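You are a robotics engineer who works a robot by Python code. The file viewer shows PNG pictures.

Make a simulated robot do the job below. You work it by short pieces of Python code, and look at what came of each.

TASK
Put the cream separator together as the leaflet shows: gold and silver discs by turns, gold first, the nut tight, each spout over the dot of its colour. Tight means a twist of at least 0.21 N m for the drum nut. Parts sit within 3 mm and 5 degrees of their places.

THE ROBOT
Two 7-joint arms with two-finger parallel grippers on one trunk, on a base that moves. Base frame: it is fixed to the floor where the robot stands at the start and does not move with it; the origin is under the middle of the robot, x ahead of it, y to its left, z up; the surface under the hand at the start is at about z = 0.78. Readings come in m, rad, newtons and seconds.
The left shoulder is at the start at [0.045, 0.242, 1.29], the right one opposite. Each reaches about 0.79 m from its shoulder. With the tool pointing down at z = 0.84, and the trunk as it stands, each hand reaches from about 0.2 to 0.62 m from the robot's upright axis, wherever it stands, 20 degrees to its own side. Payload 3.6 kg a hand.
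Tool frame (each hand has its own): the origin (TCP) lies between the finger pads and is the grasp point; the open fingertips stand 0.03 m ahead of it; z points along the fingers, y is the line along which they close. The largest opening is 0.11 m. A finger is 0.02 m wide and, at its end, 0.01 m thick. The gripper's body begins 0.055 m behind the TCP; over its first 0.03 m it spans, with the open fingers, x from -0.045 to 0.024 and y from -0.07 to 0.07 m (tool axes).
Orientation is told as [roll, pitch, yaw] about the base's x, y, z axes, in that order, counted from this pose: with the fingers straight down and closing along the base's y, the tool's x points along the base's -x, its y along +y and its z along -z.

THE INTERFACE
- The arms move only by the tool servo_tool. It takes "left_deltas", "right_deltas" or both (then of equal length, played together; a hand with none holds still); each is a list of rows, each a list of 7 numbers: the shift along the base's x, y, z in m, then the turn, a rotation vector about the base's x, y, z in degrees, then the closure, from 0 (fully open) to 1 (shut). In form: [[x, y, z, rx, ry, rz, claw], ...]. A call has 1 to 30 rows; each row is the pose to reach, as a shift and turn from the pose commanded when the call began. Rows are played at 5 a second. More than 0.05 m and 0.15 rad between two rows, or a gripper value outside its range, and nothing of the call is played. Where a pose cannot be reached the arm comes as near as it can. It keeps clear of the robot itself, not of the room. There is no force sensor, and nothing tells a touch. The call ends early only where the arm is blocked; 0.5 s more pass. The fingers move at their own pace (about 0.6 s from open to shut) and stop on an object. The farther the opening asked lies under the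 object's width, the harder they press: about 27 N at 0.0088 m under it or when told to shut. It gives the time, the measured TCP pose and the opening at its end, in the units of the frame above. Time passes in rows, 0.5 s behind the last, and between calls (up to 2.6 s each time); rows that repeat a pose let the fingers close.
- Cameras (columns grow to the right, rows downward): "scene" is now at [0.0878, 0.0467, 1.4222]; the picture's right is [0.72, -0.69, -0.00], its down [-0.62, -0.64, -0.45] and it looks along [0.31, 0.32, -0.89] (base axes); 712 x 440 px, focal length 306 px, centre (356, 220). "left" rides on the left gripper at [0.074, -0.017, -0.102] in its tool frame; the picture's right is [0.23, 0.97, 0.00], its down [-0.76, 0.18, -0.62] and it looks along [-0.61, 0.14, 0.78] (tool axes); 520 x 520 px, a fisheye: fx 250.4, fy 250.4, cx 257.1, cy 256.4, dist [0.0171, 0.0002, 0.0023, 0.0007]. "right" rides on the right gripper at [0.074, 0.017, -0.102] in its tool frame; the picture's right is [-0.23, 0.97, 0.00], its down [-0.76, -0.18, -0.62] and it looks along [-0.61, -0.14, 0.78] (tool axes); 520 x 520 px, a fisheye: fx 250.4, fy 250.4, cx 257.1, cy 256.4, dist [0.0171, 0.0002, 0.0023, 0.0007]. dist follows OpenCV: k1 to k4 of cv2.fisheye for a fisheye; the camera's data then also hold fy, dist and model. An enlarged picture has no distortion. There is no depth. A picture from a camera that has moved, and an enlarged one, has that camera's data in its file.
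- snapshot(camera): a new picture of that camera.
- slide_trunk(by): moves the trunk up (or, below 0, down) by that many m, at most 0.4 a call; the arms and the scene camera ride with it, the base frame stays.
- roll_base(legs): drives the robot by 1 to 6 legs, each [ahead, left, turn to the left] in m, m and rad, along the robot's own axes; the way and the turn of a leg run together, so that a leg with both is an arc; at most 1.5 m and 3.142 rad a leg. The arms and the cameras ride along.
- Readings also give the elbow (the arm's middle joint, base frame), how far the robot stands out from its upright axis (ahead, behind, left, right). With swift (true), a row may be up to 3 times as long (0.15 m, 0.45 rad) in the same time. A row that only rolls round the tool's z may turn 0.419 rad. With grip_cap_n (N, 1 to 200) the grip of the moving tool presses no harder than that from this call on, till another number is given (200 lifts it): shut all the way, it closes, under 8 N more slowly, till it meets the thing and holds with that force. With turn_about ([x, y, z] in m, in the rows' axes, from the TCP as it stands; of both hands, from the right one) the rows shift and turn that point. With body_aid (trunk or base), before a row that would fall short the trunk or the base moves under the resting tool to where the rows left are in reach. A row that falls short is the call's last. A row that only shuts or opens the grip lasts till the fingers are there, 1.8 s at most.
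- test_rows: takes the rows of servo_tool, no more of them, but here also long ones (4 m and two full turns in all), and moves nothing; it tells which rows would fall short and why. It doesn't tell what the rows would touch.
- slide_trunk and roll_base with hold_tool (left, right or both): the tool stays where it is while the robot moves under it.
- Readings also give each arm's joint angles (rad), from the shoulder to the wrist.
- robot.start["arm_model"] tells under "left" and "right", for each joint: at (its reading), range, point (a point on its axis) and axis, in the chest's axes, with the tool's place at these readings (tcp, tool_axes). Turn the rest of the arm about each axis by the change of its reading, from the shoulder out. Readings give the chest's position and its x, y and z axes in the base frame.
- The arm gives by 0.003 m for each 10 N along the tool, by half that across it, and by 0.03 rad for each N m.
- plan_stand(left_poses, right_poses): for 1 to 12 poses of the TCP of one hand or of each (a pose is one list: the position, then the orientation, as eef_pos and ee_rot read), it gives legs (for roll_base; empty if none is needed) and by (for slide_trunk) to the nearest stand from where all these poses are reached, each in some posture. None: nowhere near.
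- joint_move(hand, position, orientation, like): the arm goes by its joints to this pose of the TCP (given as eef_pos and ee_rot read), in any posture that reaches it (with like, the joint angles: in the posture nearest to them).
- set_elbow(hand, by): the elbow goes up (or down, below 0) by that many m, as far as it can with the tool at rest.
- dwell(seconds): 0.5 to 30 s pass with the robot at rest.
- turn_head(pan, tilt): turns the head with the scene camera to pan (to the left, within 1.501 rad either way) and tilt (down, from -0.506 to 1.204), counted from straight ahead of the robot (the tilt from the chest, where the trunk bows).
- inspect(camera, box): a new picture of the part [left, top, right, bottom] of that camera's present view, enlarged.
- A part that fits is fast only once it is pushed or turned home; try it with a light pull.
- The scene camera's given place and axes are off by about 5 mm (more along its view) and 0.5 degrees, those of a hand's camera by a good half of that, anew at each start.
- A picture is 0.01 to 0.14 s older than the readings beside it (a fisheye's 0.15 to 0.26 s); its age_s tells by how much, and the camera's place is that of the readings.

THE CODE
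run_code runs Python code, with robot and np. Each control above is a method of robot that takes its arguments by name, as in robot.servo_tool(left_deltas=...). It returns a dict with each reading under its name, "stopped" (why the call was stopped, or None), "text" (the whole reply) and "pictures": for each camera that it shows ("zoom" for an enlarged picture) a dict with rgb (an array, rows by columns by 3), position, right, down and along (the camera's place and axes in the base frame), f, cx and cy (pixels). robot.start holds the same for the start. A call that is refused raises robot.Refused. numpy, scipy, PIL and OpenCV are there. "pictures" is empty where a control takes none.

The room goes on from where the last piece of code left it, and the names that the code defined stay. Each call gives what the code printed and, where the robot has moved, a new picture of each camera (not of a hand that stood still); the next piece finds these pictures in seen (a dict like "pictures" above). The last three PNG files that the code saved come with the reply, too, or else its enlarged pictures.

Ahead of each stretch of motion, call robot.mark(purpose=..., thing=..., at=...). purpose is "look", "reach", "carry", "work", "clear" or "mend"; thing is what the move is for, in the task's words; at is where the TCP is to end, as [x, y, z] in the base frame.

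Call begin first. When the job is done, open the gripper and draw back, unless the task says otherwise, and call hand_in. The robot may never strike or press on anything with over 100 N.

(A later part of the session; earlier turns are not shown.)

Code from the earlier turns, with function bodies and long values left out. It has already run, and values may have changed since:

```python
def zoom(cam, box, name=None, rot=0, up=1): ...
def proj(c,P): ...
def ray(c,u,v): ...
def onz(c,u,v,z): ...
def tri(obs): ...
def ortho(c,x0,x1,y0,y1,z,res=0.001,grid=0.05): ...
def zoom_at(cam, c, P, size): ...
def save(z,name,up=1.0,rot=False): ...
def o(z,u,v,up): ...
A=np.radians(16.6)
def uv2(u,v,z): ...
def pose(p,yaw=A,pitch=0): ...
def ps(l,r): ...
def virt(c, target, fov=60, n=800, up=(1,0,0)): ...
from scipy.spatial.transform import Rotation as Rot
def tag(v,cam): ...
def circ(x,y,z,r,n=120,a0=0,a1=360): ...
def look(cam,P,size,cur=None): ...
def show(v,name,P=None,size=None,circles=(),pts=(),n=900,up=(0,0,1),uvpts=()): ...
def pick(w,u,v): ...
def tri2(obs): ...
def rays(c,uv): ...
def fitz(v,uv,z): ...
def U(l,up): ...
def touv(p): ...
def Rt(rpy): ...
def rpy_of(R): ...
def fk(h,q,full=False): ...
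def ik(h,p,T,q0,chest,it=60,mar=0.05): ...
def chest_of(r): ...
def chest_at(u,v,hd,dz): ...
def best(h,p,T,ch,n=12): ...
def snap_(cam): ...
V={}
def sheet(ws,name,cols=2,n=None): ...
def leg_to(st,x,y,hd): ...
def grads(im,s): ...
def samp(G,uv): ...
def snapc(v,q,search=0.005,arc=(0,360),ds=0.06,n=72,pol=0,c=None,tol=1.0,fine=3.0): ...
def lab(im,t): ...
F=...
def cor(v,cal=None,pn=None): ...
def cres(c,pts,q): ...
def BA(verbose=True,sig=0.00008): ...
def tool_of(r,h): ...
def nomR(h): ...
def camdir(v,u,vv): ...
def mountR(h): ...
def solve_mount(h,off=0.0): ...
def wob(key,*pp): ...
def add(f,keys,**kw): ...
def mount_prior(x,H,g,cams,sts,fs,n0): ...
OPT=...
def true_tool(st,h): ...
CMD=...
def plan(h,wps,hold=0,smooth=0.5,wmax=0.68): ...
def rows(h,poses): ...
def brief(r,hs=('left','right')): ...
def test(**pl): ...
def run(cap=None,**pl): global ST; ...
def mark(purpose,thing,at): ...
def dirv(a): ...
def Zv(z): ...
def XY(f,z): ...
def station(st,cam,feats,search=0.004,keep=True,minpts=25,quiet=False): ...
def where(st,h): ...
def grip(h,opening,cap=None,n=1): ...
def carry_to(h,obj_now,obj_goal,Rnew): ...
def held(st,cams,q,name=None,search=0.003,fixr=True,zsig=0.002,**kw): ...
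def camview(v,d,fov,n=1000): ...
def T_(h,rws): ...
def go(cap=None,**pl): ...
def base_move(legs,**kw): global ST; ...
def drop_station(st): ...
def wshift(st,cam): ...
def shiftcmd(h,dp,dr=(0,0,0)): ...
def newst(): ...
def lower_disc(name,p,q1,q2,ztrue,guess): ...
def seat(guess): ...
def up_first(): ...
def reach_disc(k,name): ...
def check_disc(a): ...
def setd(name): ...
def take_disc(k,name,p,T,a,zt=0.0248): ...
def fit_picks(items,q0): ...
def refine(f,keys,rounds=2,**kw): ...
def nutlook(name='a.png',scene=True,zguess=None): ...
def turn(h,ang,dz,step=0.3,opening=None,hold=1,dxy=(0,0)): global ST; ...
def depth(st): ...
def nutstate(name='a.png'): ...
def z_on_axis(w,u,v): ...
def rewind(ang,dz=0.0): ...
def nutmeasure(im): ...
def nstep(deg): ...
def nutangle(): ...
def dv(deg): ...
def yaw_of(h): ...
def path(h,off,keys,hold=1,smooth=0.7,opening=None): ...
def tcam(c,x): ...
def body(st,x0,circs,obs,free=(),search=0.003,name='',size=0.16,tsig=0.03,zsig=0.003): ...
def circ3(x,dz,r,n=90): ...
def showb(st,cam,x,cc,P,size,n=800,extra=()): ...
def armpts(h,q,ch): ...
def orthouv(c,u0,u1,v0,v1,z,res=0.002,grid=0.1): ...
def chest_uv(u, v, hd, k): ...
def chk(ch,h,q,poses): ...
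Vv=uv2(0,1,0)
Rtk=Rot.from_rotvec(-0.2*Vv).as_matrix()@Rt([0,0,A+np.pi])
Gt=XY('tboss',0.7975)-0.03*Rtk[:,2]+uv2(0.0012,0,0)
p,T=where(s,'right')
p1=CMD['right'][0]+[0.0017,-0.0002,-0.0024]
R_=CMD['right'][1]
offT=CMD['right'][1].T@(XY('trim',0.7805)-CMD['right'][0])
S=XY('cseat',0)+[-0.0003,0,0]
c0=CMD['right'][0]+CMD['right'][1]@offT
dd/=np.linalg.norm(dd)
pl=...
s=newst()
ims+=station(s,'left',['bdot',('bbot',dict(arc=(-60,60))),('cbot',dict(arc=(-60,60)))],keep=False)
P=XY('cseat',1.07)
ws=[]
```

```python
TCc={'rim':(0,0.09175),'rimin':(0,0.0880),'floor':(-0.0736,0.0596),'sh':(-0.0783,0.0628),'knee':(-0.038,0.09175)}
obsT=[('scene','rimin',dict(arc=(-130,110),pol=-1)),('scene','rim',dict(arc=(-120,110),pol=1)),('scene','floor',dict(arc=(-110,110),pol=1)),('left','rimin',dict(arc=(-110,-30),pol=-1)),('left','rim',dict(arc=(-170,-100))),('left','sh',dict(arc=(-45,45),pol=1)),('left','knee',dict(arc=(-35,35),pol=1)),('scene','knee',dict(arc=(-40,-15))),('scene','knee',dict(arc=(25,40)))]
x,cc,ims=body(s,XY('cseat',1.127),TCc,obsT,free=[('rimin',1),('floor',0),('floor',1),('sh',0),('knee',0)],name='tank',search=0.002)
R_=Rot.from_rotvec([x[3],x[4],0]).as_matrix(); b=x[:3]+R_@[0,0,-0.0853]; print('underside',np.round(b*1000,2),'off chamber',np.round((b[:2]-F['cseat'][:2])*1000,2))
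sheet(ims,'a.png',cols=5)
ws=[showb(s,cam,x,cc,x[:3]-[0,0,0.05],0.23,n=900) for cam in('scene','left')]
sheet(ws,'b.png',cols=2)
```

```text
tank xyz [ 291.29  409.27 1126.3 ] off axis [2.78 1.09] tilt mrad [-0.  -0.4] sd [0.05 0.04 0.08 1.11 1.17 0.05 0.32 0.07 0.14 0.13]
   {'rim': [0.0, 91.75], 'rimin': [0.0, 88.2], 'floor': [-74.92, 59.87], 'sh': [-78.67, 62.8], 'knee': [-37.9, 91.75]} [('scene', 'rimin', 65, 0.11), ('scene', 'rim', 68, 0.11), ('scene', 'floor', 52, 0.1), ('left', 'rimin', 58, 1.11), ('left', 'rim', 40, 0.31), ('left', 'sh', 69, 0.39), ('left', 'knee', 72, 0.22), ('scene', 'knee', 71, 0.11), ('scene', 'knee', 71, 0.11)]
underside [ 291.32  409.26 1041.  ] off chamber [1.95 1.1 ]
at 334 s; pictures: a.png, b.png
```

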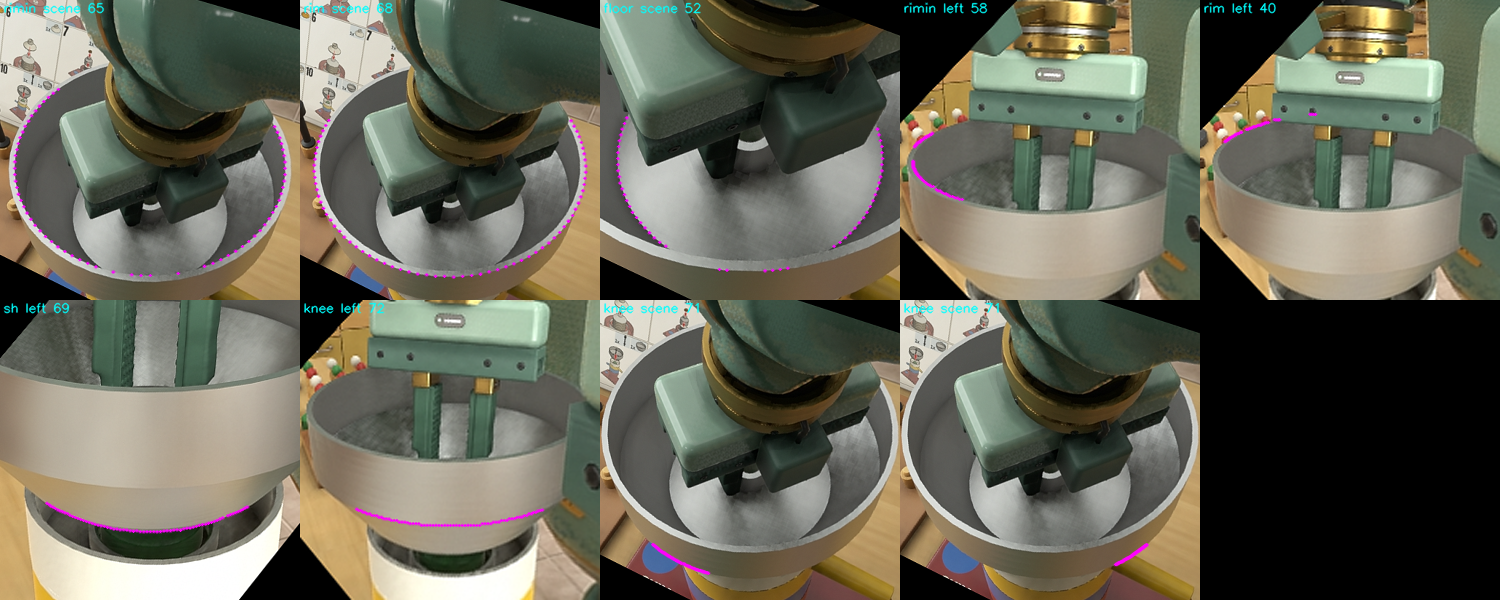

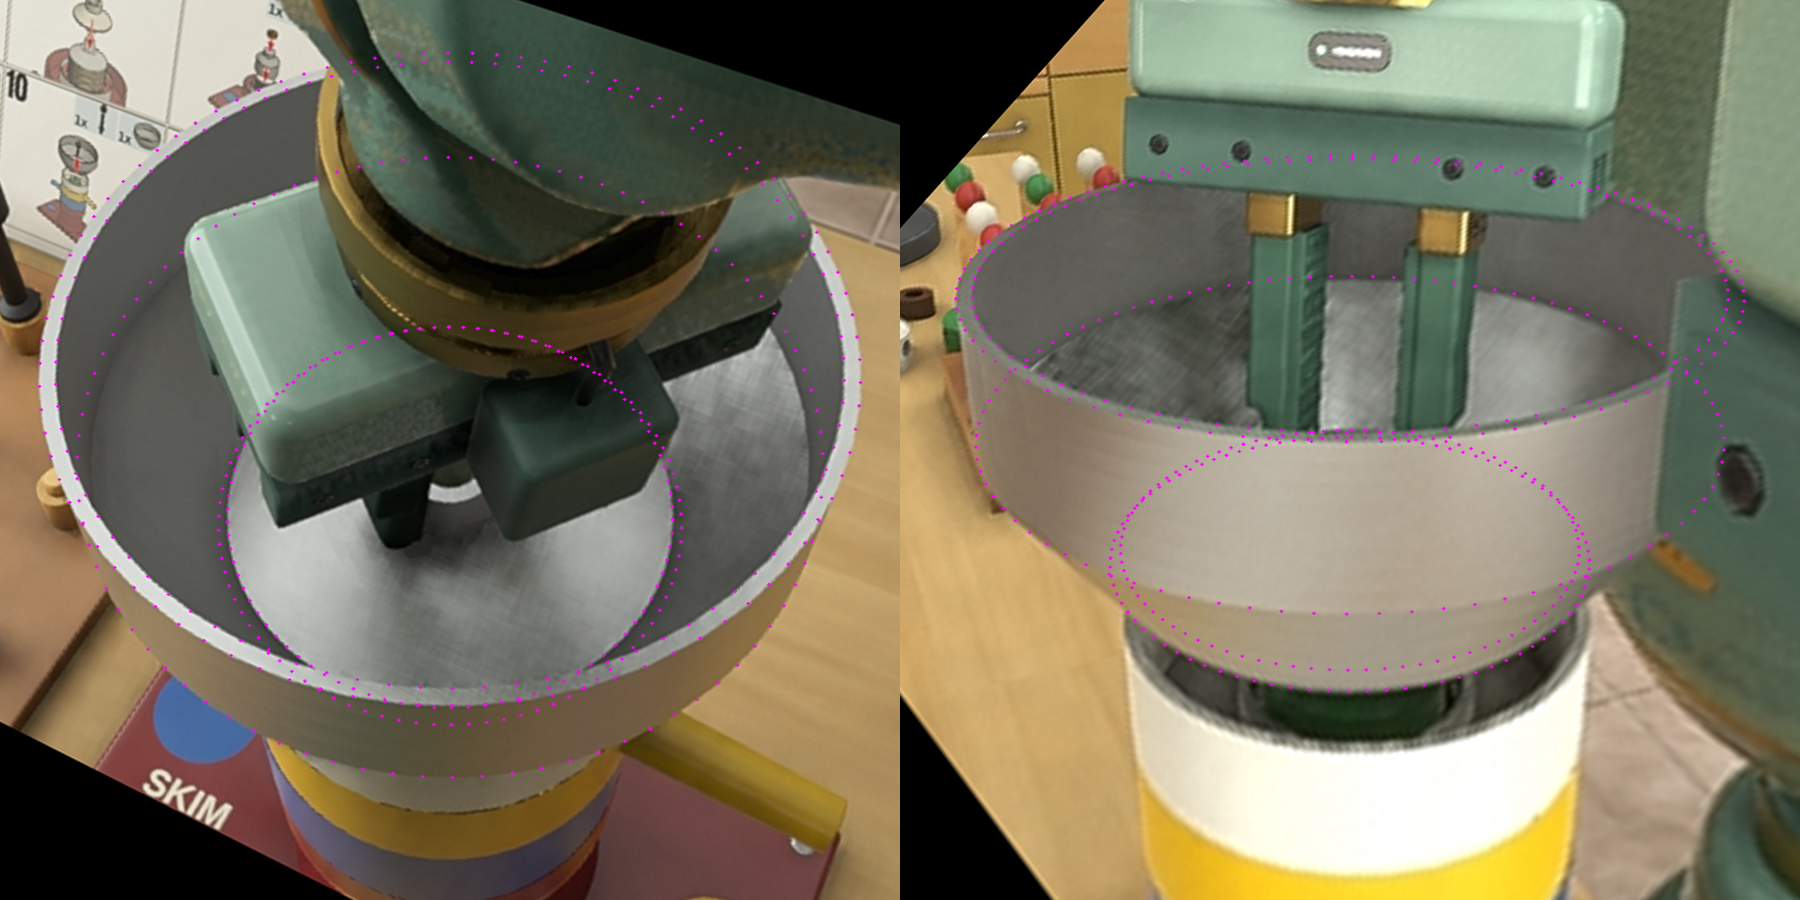

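```python
TCc=cc
p0=CMD['right'][0].copy(); dxy=np.array([-0.0019,-0.0009,0])
pl=plan('right',[(p0+dxy+[0,0,-0.007],None,None,0.025),(p0+dxy+[0,0,-0.0203],None,None,0.02)],hold=1)
mark('carry','tank',pl[-1][0])
go(right=pl)
s=newst()
ims=station(s,'scene',['ydot',('bbot',dict(arc=(-50,50)))],keep=False)
ims+=station(s,'left',['bdot',('bbot',dict(arc=(-60,60)))],keep=False)
obsT=[('scene','rimin',dict(arc=(-130,110),pol=-1)),('scene','rim',dict(arc=(-120,110),pol=1)),('scene','floor',dict(arc=(-110,110),pol=1)),('left','rim',dict(arc=(-170,-100))),('left','knee',dict(arc=(-35,35),pol=1)),('scene','knee',dict(arc=(-40,-15))),('scene','knee',dict(arc=(25,40)))]
x,_,im2=body(s,XY('cseat',1.107),TCc,obsT,name='tank',search=0.002)
sheet(im2,'a.png',cols=4)
ws=[showb(s,cam,x,{},x[:3]-[0,0,dz],sz,n=900) for cam,dz,sz in(('scene',0.05,0.25),('left',0.09,0.17))]
sheet(ws,'b.png',cols=2)
```

```text
9 rows: every row is in reach
stopped: None t 335.5 chest [0.0473, 0.2448, 1.2469]
right err mm [ 1.4  0.4 -2. ] mrad [ 0.   0.  -1.1] w 0.0236 q [1.463, 0.023, -1.389, 2.002, 2.007, -2.124, -1.388] elbow [0.4242, 0.1299, 1.1833]
104 scene dpose [ 0.26  0.12  0.1   0.17 -0.24  0.27] {'ydot': (72, 0.05), 'bbot': (68, 0.1)}
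104 left dpose [ 0.74 -0.05 -0.76  0.13  1.51 -0.32] {'bdot': (72, 0.05), 'bbot': (60, 0.08)}
tank xyz [ 288.79  408.38 1106.69] off axis [0.28 0.21] tilt mrad [-2.1  1. ] sd [0.05 0.04 0.07 0.96 1.17]
   {'rim': [0.0, 91.75], 'rimin': [0.0, 88.2], 'floor': [-74.92, 59.87], 'sh': [-78.67, 62.8], 'knee': [-37.9, 91.75]} [('scene', 'rimin', 70, 0.16), ('scene', 'rim', 70, 0.13), ('scene', 'floor', 52, 0.13), ('left', 'rim', 48, 0.68), ('left', 'knee', 38, 0.17), ('scene', 'knee', 66, 0.12), ('scene', 'knee', 72, 0.11)]
at 336 s; pictures: scene, right, a.png, b.png
```

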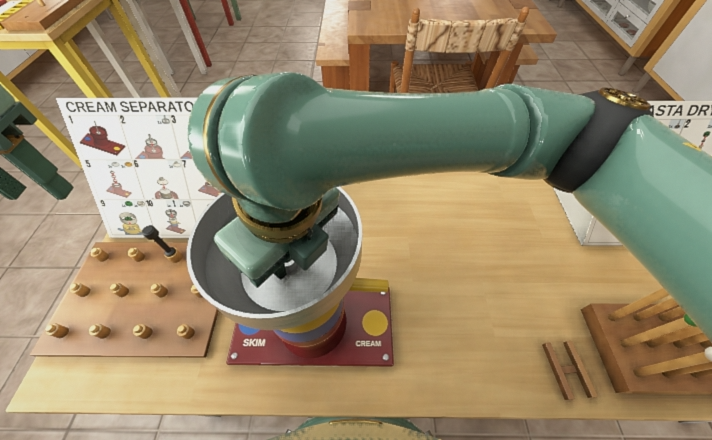

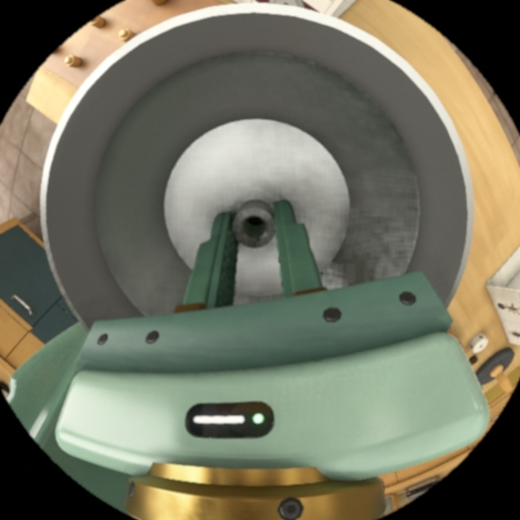

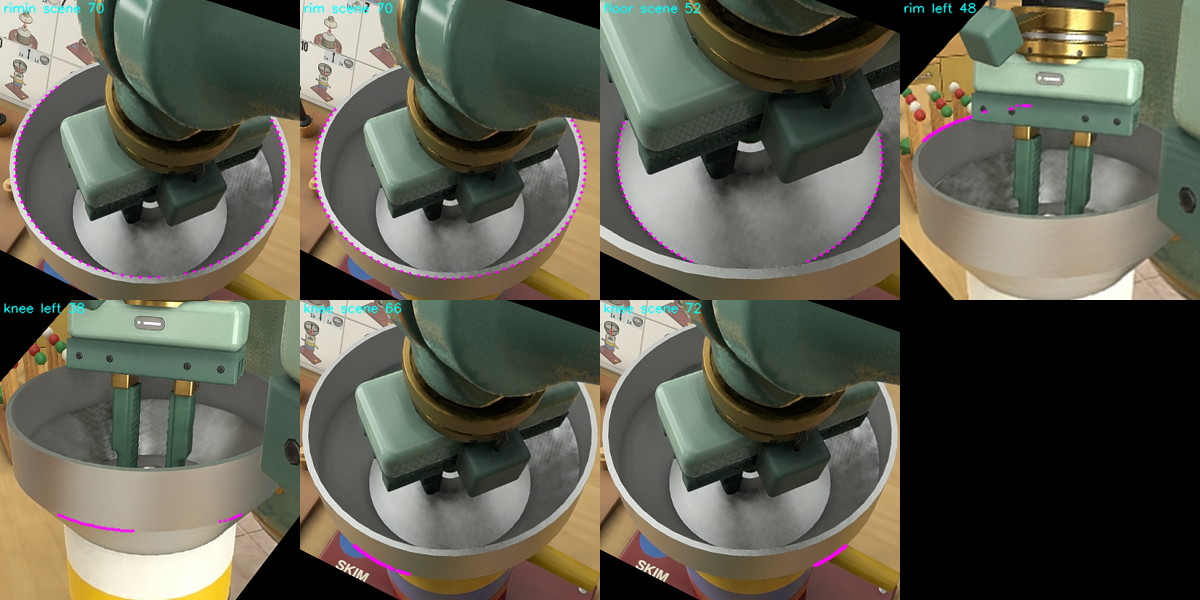

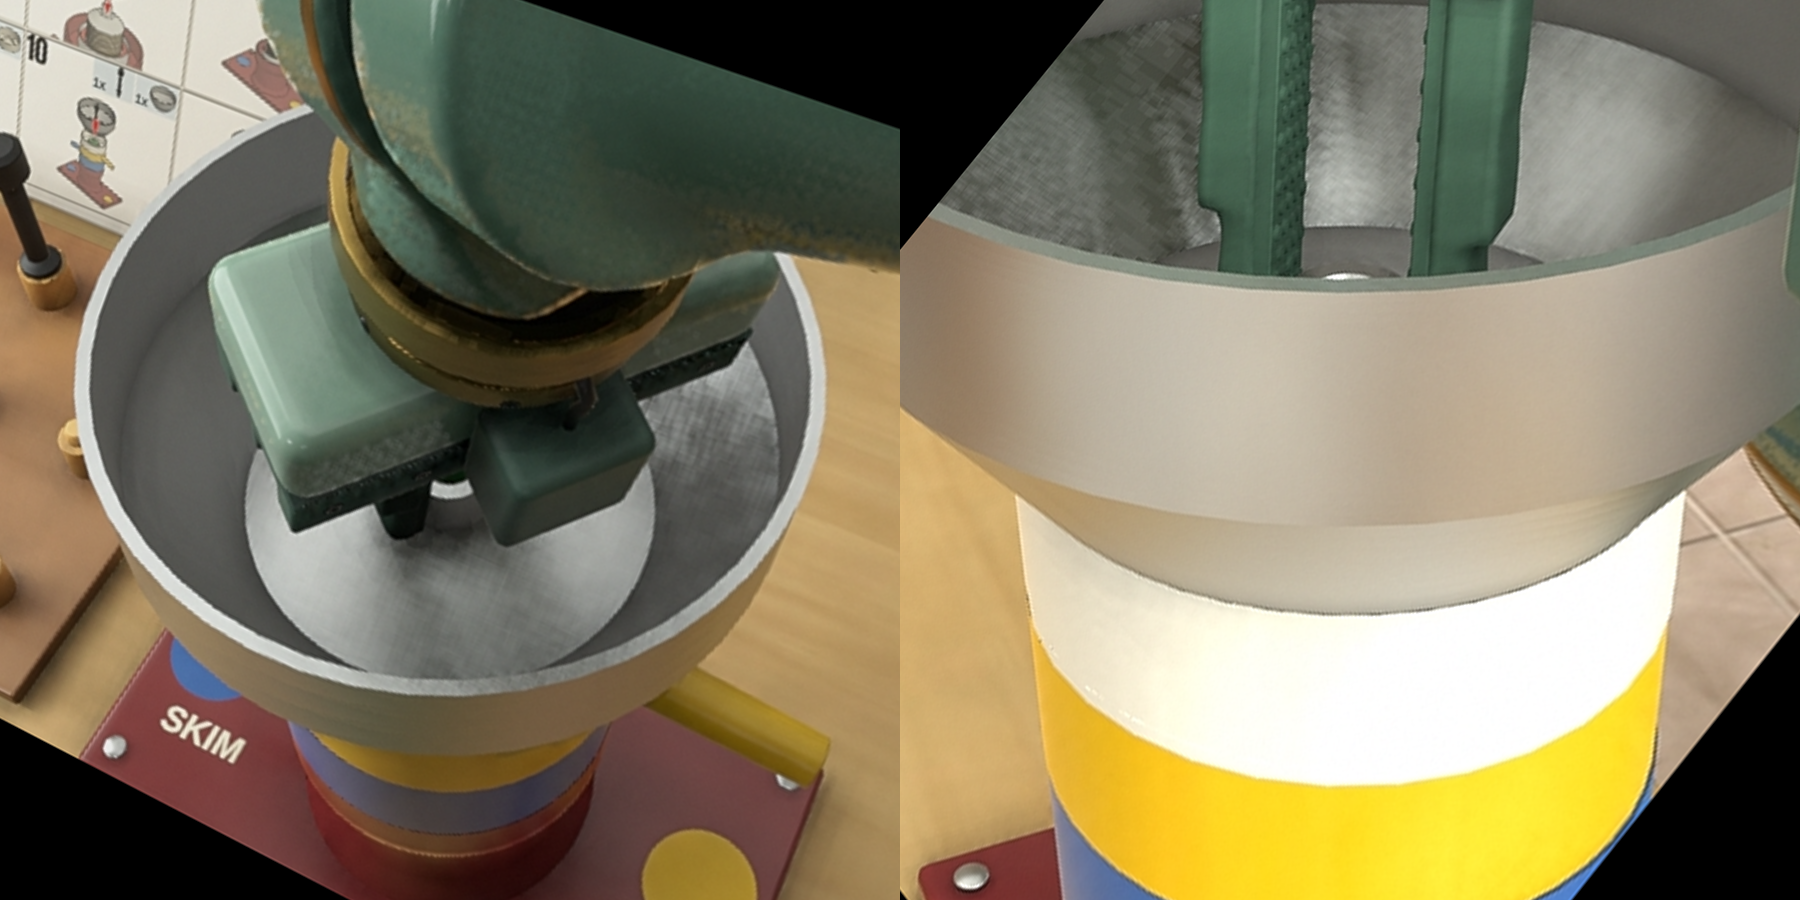

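```python
XTS=x.copy()
P=XY('plugtop',0.86); ws=[]
for cam,sz in(('scene',0.12),('left',0.06)):
    v=look(cam,P,sz,V[s,cam,'all']); v['st']=(s,cam); V[s,cam,'plug']=v; ws.append(show(v,None,P,sz,n=900,circles=[F['plugtop']],pts=[XY('plugtop',z) for z in (0.89,0.87,0.85,0.83,0.82,0.81)] if cam=='scene' else ()))
sheet(ws,'a.png')
RL=Rt([0,0,A+np.pi])
for zt in (1.23,1.25):
  for pit in (0.0,0.2):
    R=Rot.from_rotvec(-pit*Vv).as_matrix()@RL; R2=Rot.from_euler('z',-0.3).as_matrix()@R
    seq=[[XY('plugtop',0.98),R,0.04],[XY('plugtop',0.918),R,0.04],[XY('plugtop',0.98),R,0.0],[uv2(0.47,0.46,zt),R,0],[XY('spin',zt),R2,0],[XY('spin',1.15),R2,0]]
    print(zt,pit); test(left=seq)
```

```text
1.23 0.0
6 rows: left hand would fall short: row 5, 6 (row 5: the arm would meet the other arm; short by 0.054 m and 0.087 rad; the last pose is in reach with the trunk moved by -0.15 m; with body_aid the robot looks for a place from which the rows are in reach)
1.23 0.2
6 rows: left hand would fall short: row 5, 6 (row 5: the arm would meet the other arm; short by 0.065 m and 0.105 rad; the last pose is in reach with the trunk moved by -0.15 m; with body_aid the robot looks for a place from which the rows are in reach)
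1.25 0.0
6 rows: left hand would fall short: row 5, 6 (row 5: the arm would meet the other arm; short by 0.041 m and 0.07 rad; the last pose is in reach with the trunk moved by -0.15 m; with body_aid the robot looks for a place from which the rows are in reach)
1.25 0.2
6 rows: left hand would fall short: row 5, 6 (row 5: the arm would meet the other arm; short by 0.042 m and 0.07 rad; the last pose is in reach with the trunk moved by -0.15 m; with body_aid the robot looks for a place from which the rows are in reach)
at 336 s; pictures: scene, a.png
```

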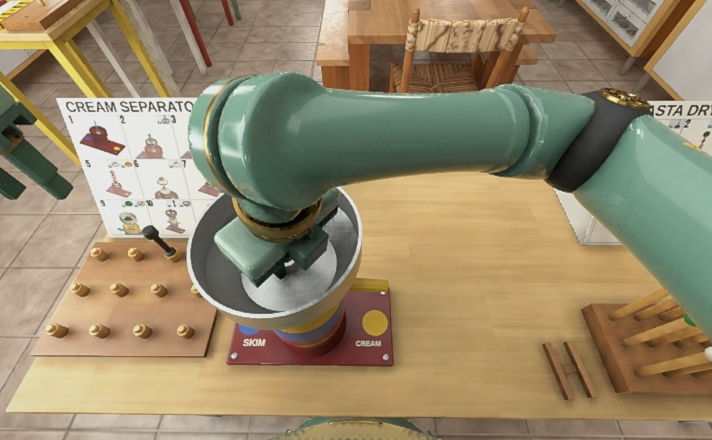

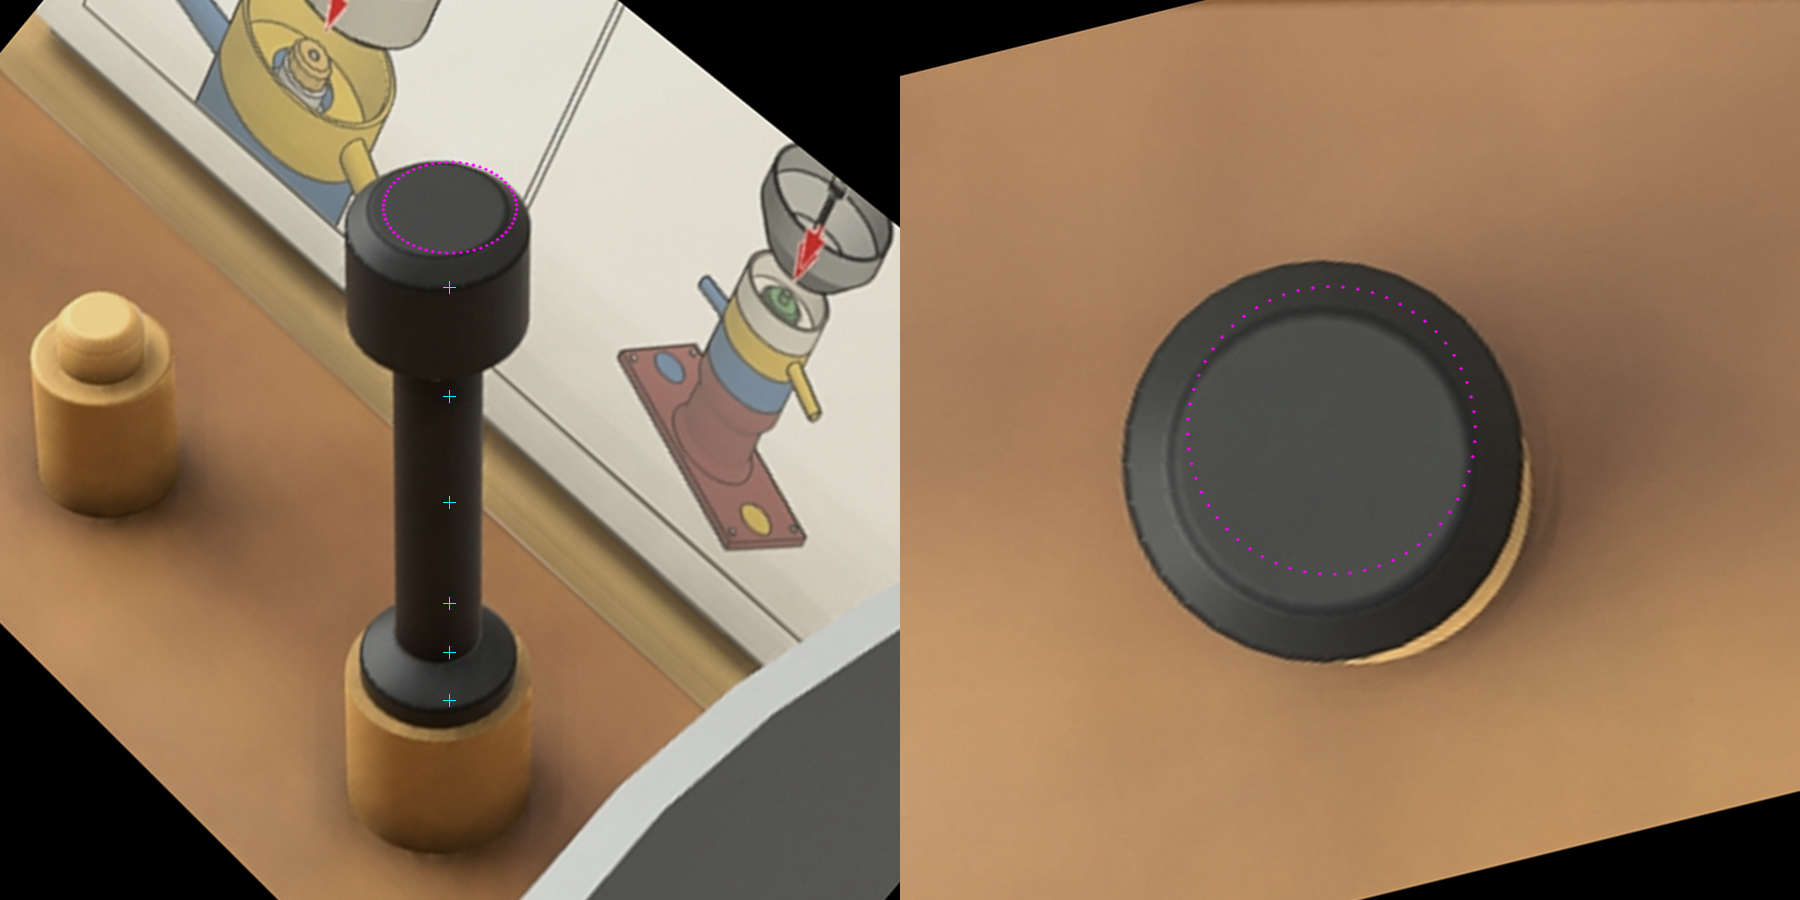

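```python
p0=CMD['right'][0].copy(); R_=CMD['right'][1]
parkR=uv2(0.46,0.02,1.19)
old=CMD['right'][2]; CMD['right'][2]=0.044
pl=[[p0,R_,0.044]]+plan('right',[(p0+[0,0,0.098],None,None,0.11),(parkR,Rt([0,0,A+np.pi]),None,0.2)],hold=0)
CMD['right'][2]=old
for x_ in pl: print(np.round([np.hypot(*(x_[0]-XY('spin',0))[:2]),x_[0][2]-0.032],3),end=' ')
mark('clear','tank',parkR)
go(right=pl)
for zt in (1.24,):
  for pit in (0.0,0.2):
    R=Rot.from_rotvec(-pit*Vv).as_matrix()@RL; R2=Rot.from_euler('z',-0.3).as_matrix()@R
    seq=[[XY('plugtop',0.98),R,0.04],[XY('plugtop',0.918),R,0.04],[XY('plugtop',0.98),R,0.0],[uv2(0.47,0.46,zt),R,0],[XY('spin',zt),R2,0],[XY('spin',1.15),R2,0]]
    print(zt,pit); test(left=seq)
```

```text
[0.005 1.036] [0.005 1.04 ] [0.005 1.052] [0.005 1.072] [0.005 1.093] [0.006 1.113] [0.016 1.128] [0.043 1.137] [0.08 1.14] [0.117 1.143] [0.155 1.146] [0.193 1.149] [0.23  1.152] [0.266 1.155] [0.289 1.157] [0.296 1.158] 16 rows: every row is in reach
stopped: None t 340.1 chest [0.0482, 0.2452, 1.2444]
right err mm [-0.5 -1.  -1.6] mrad [-0.8 -4.4  0.9] w 0.0439 q [1.958, 0.881, -1.436, 2.1, 2.702, -2.227, -1.073] elbow [0.4085, -0.1315, 1.3099]
1.24 0.0
6 rows: every row is in reach
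1.24 0.2
6 rows: every row is in reach
at 340 s; pictures: scene, right
```

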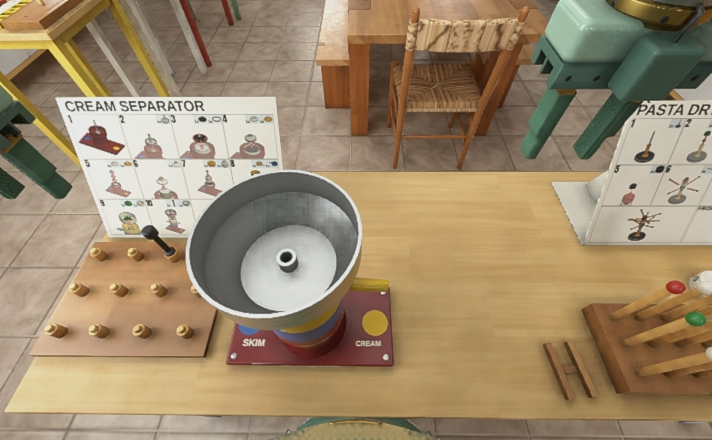

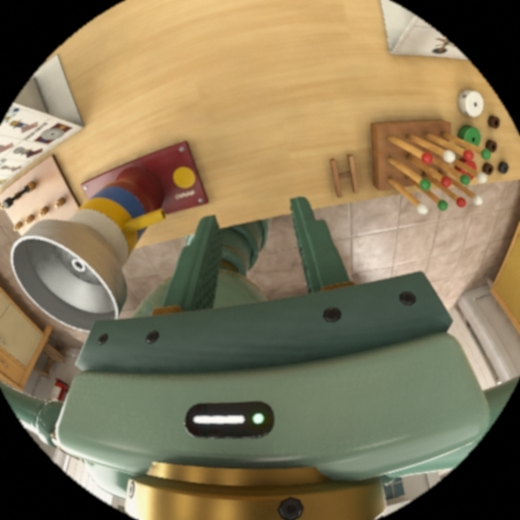

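```python
s=newst()
BB=('bbot',dict(arc=(-50,50)))
ims=station(s,'scene',['ydot',BB,'plugtop'],keep=False)
ims+=station(s,'left',['bdot',BB,'plugtop'],keep=False)
ims+=station(s,'right',['ydot',('bbot',dict(arc=(-60,60))),('cbot',dict(arc=(-50,50)))],keep=False)
pl_,Tl=where(s,'left')
TCc['boss']=(-0.056,0.01193); TCc['hole']=(-0.056,0.0077)
obsT=[('scene','rim',dict(pol=1)),('scene','boss',dict(pol=1,arc=(-100,100))),('scene','hole',dict(pol=-1)),('right','boss',dict(pol=1,arc=(-100,100))),('right','hole',dict(pol=-1)),('right','rim',dict(arc=(-100,30),pol=1)),('left','knee',dict(arc=(-35,35),pol=1))]
x,cc,im2=body(s,XTS,TCc,obsT,free=[('boss',0),('hole',0),('hole',1)],name='tank seated',search=0.0015)
XTS=x.copy(); TCc=cc; R_=Rot.from_rotvec([x[3],x[4],0]).as_matrix()
F['boss']=np.r_[x[:3]+R_@[0,0,cc['boss'][0]],cc['boss'][1]]; F['bhole']=np.r_[x[:3]+R_@[0,0,cc['hole'][0]],cc['hole'][1]]; F['tseat']=np.r_[x[:3],0.09175]
OPT['boss']=dict(pol=1,arc=(-100,100)); OPT['bhole']=dict(pol=-1); OPT['tseat']=dict(pol=1)
print(F['boss'],F['bhole'])
sheet(ims+im2,'a.png',cols=6)
```

```text
105 scene dpose [-0.17  1.11  0.33  1.59  1.3   2.31] {'ydot': (72, 0.07), 'bbot': (70, 0.11), 'plugtop': (37, 0.19)}
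105 left dpose [ 1.8  -2.8  -2.3  -4.59 -2.4   4.24] {'bdot': (72, 0.07), 'bbot': (58, 0.1), 'plugtop': (72, 0.07)}
105 right dpose [ 0.6  -1.24  3.07 -1.45 -0.09 -2.87] {'ydot': (72, 0.08), 'bbot': (58, 0.36), 'cbot': (72, 0.13)}
left true-cmd mm [ 2.26  0.94 -0.18] mrad [-2.6  4.6 -5.4]
tank seated xyz [ 289.03  408.31 1105.63] off axis [0.52 0.14] tilt mrad [7.  1.7] sd [0.06 0.04 0.07 0.7  1.11 0.11 0.11 0.05]
   {'rim': [0.0, 91.75], 'rimin': [0.0, 88.2], 'floor': [-74.92, 59.87], 'sh': [-78.67, 62.8], 'knee': [-37.9, 91.75], 'boss': [-56.37, 11.93], 'hole': [-56.3, 7.93]} [('scene', 'rim', 56, 0.24), ('scene', 'boss', 71, 0.08), ('scene', 'hole', 72, 0.1), ('right', 'boss', 72, 0.1), ('right', 'hole', 72, 0.12), ('right', 'rim', 54, 0.15), ('left', 'knee', 38, 0.19)]
[0.2889 0.4087 1.0493 0.0119] [0.2889 0.4087 1.0493 0.0079]
at 340 s; pictures: a.png
```

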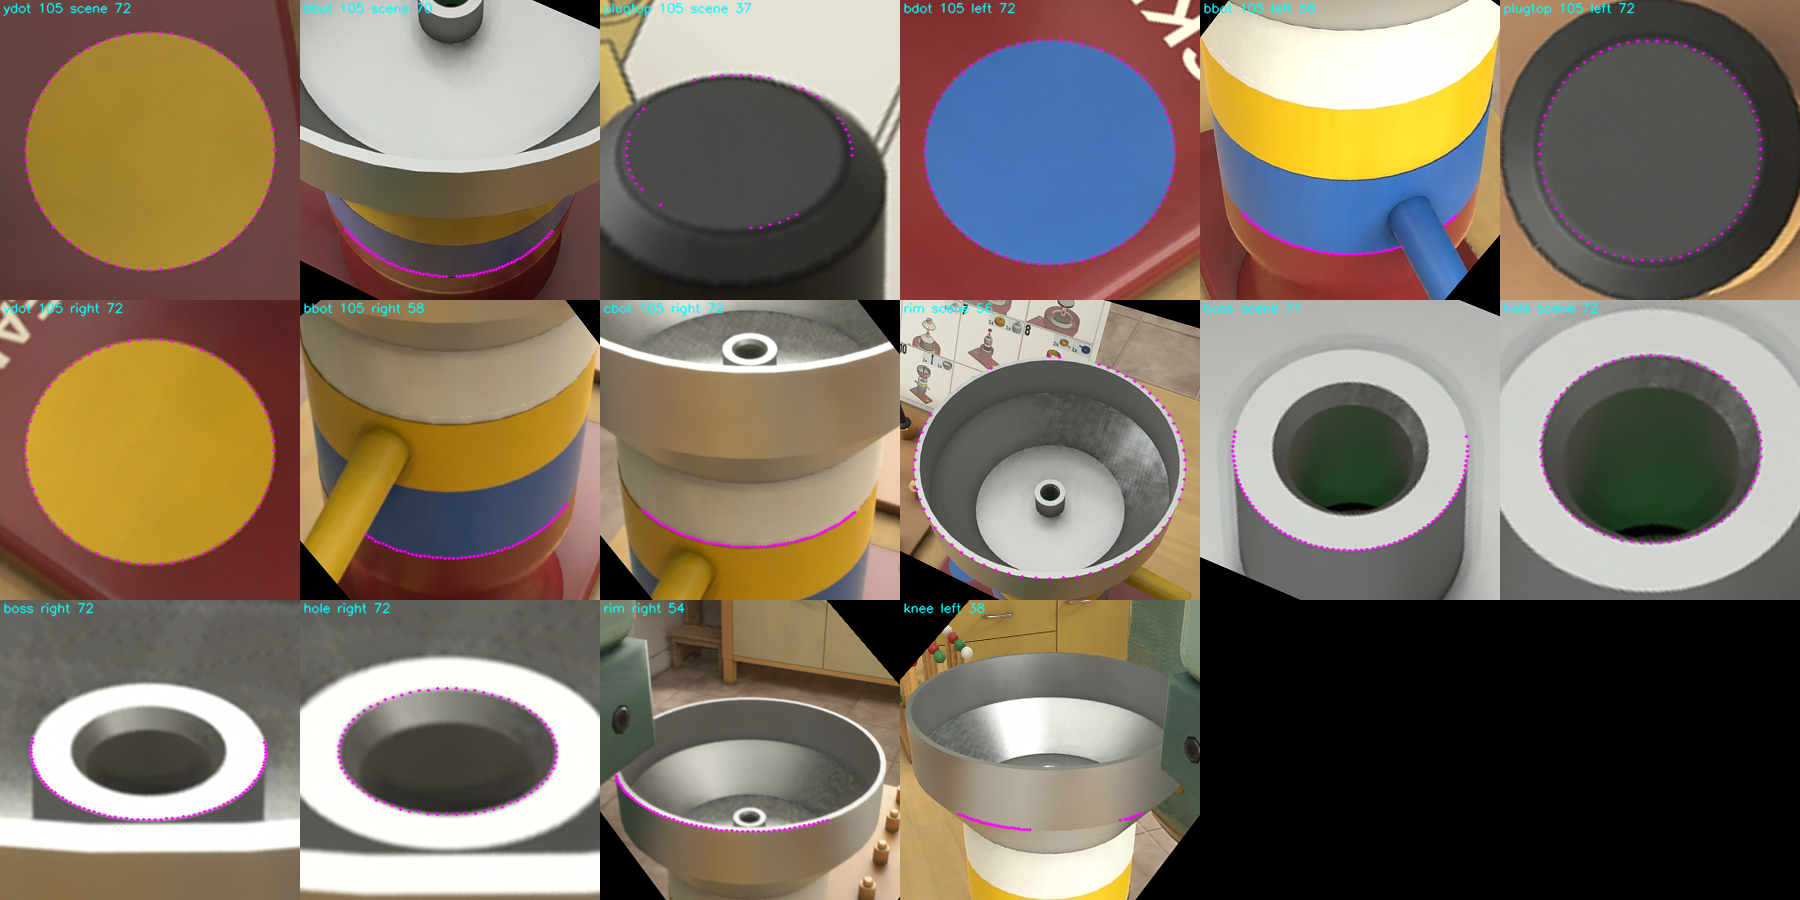

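```python
s=newst()
ims=station(s,'scene',['ydot',BB,('bdot',dict(arc=(-100,60)))],keep=False)
ims+=station(s,'left',['bdot',('bbot',dict(arc=(-60,60)))],keep=False)
ims+=station(s,'right',['ydot',('bbot',dict(arc=(-25,60)))],keep=False)
pl_,Tl=where(s,'left')
x,cc,im2=body(s,XTS+[0,0,0.001,0,0],TCc,obsT,free=[('boss',0),('hole',0),('hole',1)],name='tank seated',search=0.0015)
XTS=x.copy(); TCc=cc; R_=Rot.from_rotvec([x[3],x[4],0]).as_matrix()
F['boss']=np.r_[x[:3]+R_@[0,0,cc['boss'][0]],cc['boss'][1]]; F['bhole']=np.r_[x[:3]+R_@[0,0,cc['hole'][0]],cc['hole'][1]]; F['tseat']=np.r_[x[:3],0.09175]
print(F['boss'],F['bhole'])
q,im3=held(s,[('left',dict(pol=-1)),('scene',dict(pol=-1,arc=(80,110))),('scene',dict(pol=-1,arc=(-110,-80)))],np.r_[XY('plugtop',0.9005),0.0118],'knob edge',fixr=False,zsig=0.0005)
PK=q.copy()
sheet(ims+im2+im3,'a.png',cols=6)
```

```text
106 scene dpose [ 0.43 -0.04  0.05 -0.12 -0.45  0.4 ] {'ydot': (72, 0.06), 'bbot': (70, 0.11), 'bdot': (48, 0.04)}
106 left dpose [ 0.77  0.   -0.75  0.07  1.46 -0.3 ] {'bdot': (72, 0.04), 'bbot': (60, 0.09)}
106 right dpose [ 0.25  0.3   1.28  0.05  1.35 -1.53] {'ydot': (72, 0.06), 'bbot': (72, 0.09)}
left true-cmd mm [-0.29  0.06  0.  ] mrad [-0.4  0.5  0.5]
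tank seated xyz [ 288.83  408.55 1106.49] off axis [0.32 0.38] tilt mrad [ 1.4 -0.9] sd [0.06 0.04 0.07 0.71 1.1  0.12 0.11 0.05]
   {'rim': [0.0, 91.75], 'rimin': [0.0, 88.2], 'floor': [-74.92, 59.87], 'sh': [-78.67, 62.8], 'knee': [-37.9, 91.75], 'boss': [-56.04, 11.93], 'hole': [-55.96, 7.94]} [('scene', 'rim', 61, 0.17), ('scene', 'boss', 71, 0.09), ('scene', 'hole', 72, 0.09), ('right', 'boss', 72, 0.13), ('right', 'hole', 72, 0.11), ('right', 'rim', 55, 0.21), ('left', 'knee', 34, 0.17)]
[0.2889 0.4086 1.0505 0.0119] [0.2889 0.4086 1.0505 0.0079]
knob edge [328.26 746.19 901.11  11.99] off axis mm [ 39.76 338.02] [('left', 72, 0.1), ('scene', 66, 0.05), ('scene', 66, 0.06)]
at 340 s; pictures: a.png
```

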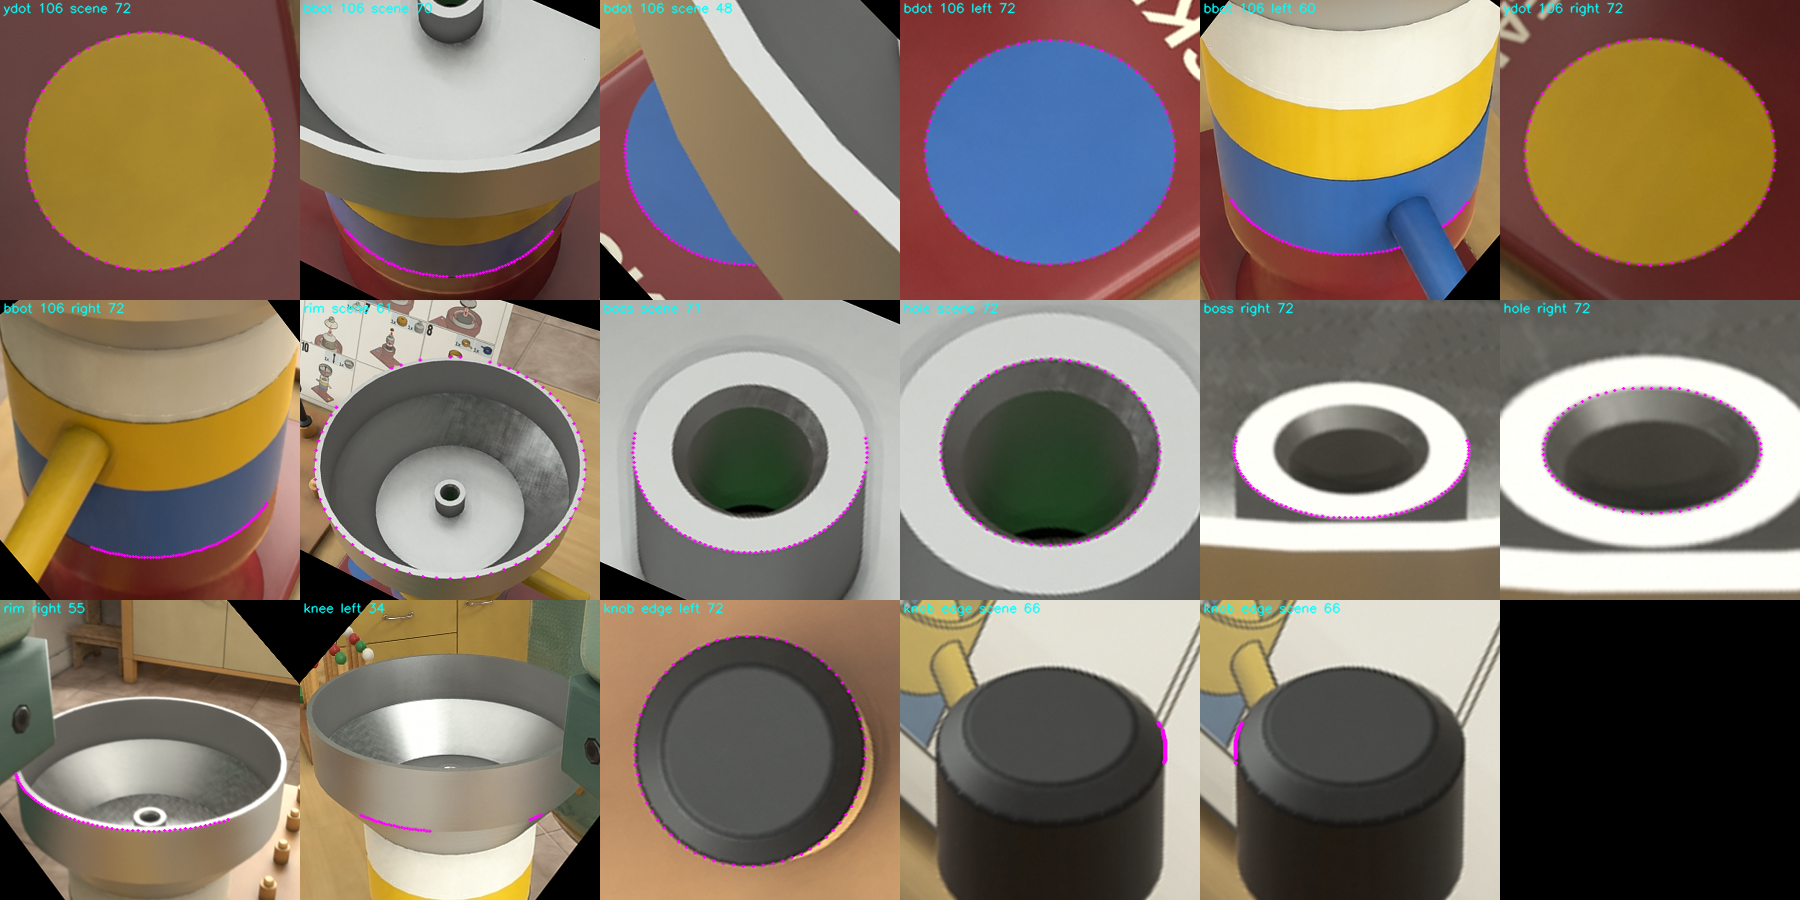

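```python
F['pknob']=PK.copy(); OPT['pknob']=dict(pol=-1)
RL=Rt([0,0,yaw_of('left')])
G=XY('pknob',0.9165)
pl=plan('left',[(G+[0,0,0.055],RL,0.044,0.2),(G,None,None,0.09)],hold=2)
mark('reach','plug',G)
go(left=pl)
s=newst()
ims=station(s,'scene',['ydot',BB,('bdot',dict(arc=(-100,60))),'boss'],keep=False)
ims+=station(s,'left',['bdot',('pknob',dict(arc=(100,260)))],keep=False)
p,T=where(s,'left'); print('knob in tool',np.round(T.T@(F['pknob'][:3]-p)*1000,2))
sheet(ims,'a.png',cols=6)
P=XY('pknob',0.86); ws=[]
for cam,sz in(('scene',0.14),('left',0.12)):
    v=look(cam,P,sz,V[s,cam,'all']); v['st']=(s,cam); ws.append(show(v,None,P,sz,n=800))
sheet(ws,'b.png')
```

```text
13 rows: every row is in reach
stopped: None t 342.8 chest [0.0483, 0.2452, 1.2444]
left err mm [-1.7  1.1 -0.8] mrad [-6.3  3.3 -1.6] w 0.0439 q [0.944, 1.1, -1.038, 1.663, 1.805, -1.77, -2.101] elbow [0.0415, 0.774, 1.1452]
107 scene dpose [ 0.14 -0.36 -0.09 -0.57 -0.08  0.11] {'ydot': (72, 0.06), 'bbot': (67, 0.11), 'bdot': (48, 0.04), 'boss': (72, 0.04)}
107 left dpose [ 0.26 -2.01 -0.13 -1.28 -0.31  2.02] {'bdot': (72, 0.04), 'pknob': (72, 0.03)}
left true-cmd mm [-1.07  1.16 -0.27] mrad [-5.9  3.6 -2.6]
knob in tool [ 0.76  1.36 15.11]
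at 343 s; pictures: scene, left, a.png, b.png
```

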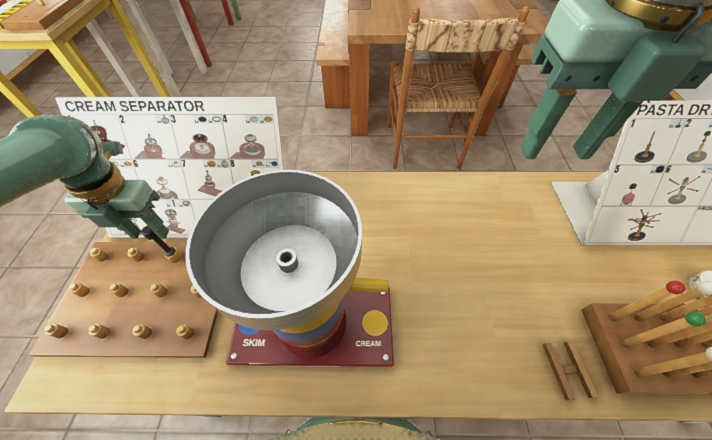

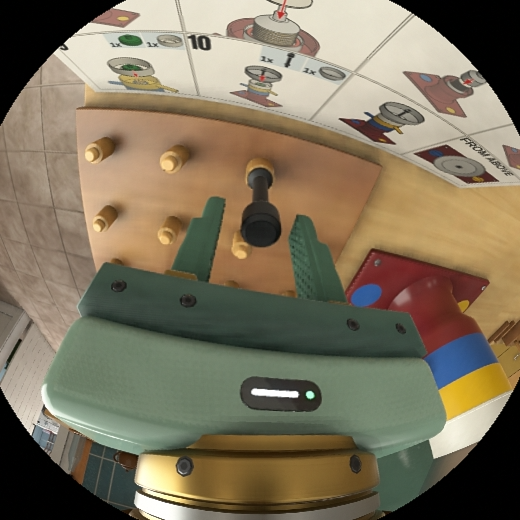

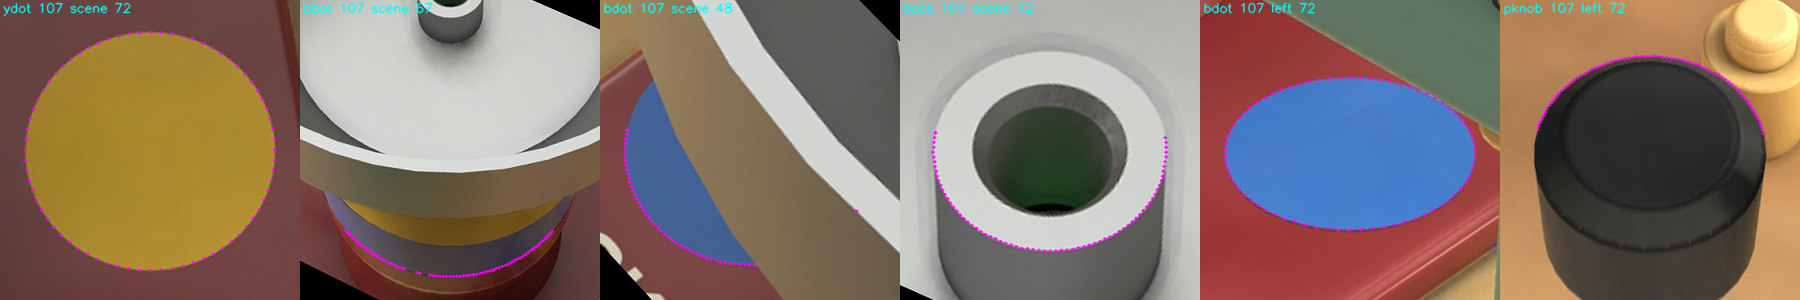

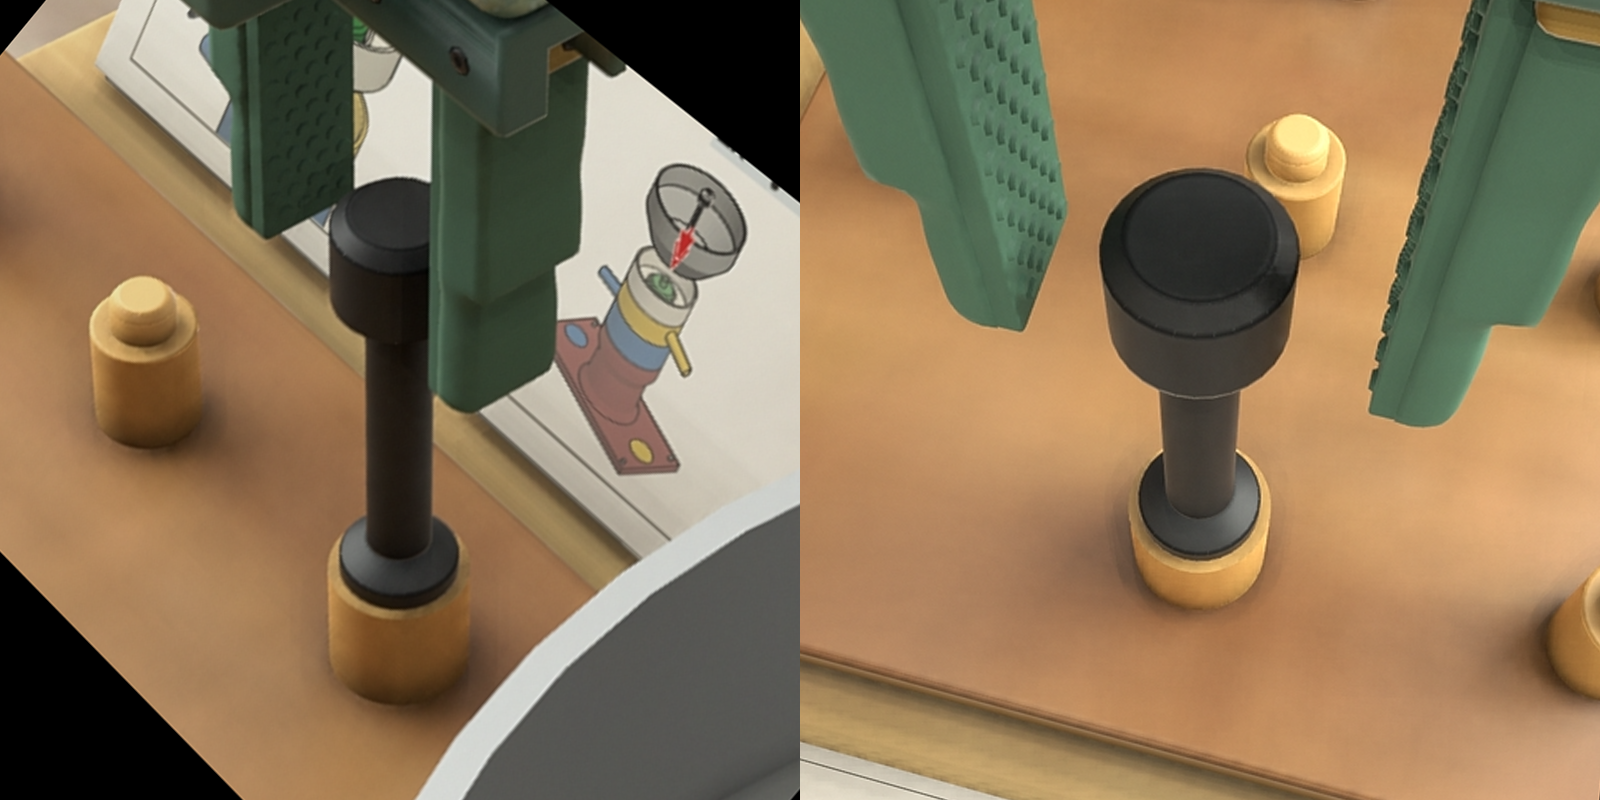

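```python
qc=fit_picks([(ws[0],[(340,552),(459,552),(400,596),(358,583),(441,583)]),(ws[1],[(339,495),(460,495),(400,553),(357,536),(443,536)])],[0.3283,0.7462,0.818,0.0107])
qb=fit_picks([(ws[0],[(400,608),(360,596),(440,596)]),(ws[1],[(400,560),(360,546),(440,546)])],[0.3283,0.7462,0.8155,0.0107])
p1=CMD['left'][0]+[0.0007,-0.0010,-0.0005]; R_=CMD['left'][1]
run(left=[[p1,R_,0.038],[p1,R_,0.0]],cap=200)
s=newst()
ims=station(s,'scene',['ydot',BB,('bdot',dict(arc=(-100,60))),'boss'],keep=False)
ims+=station(s,'left',['bdot',('bbot',dict(arc=(-30,60)))],keep=False)
p,T=where(s,'left')
q,im2=held(s,['scene','left'],qc,'collar',pol=1,arc=(-75,75),search=0.001,fixr=False)
print('collar in tool',np.round(T.T@(q[:3]-p)*1000,2)); PCOL=q.copy(); offCol=T.T@(q[:3]-p)
sheet(ims+im2,'a.png',cols=4)
```

```text
[328.3 746.3 820.6  10.8] rms 0.04
[328.4 746.4 817.1  10.8] rms 0.04
stopped: None t 343.8 chest [0.0482, 0.2451, 1.2444]
left err mm [-0.9  0.6 -1. ] mrad [-6.3  3.3 -1.6] w 0.0225 q [0.944, 1.096, -1.04, 1.663, 1.803, -1.772, -2.096] elbow [0.0426, 0.7768, 1.1435]
108 scene dpose [ 0.25 -0.33 -0.14 -0.4  -0.2  -0.01] {'ydot': (72, 0.05), 'bbot': (70, 0.12), 'bdot': (48, 0.06), 'boss': (72, 0.05)}
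108 left dpose [-0.05 -0.93 -0.39  1.21  0.61  0.35] {'bdot': (67, 0.06), 'bbot': (48, 0.24)}
left true-cmd mm [-0.91  0.06  0.39] mrad [-5.7  2.1 -1.7]
collar [328.28 745.38 821.41  10.62] off axis mm [ 39.78 337.21] [('scene', 71, 0.1), ('left', 72, 0.1)]
collar in tool [ 0.61 -0.52 94.98]
at 344 s; pictures: scene, left, a.png
```

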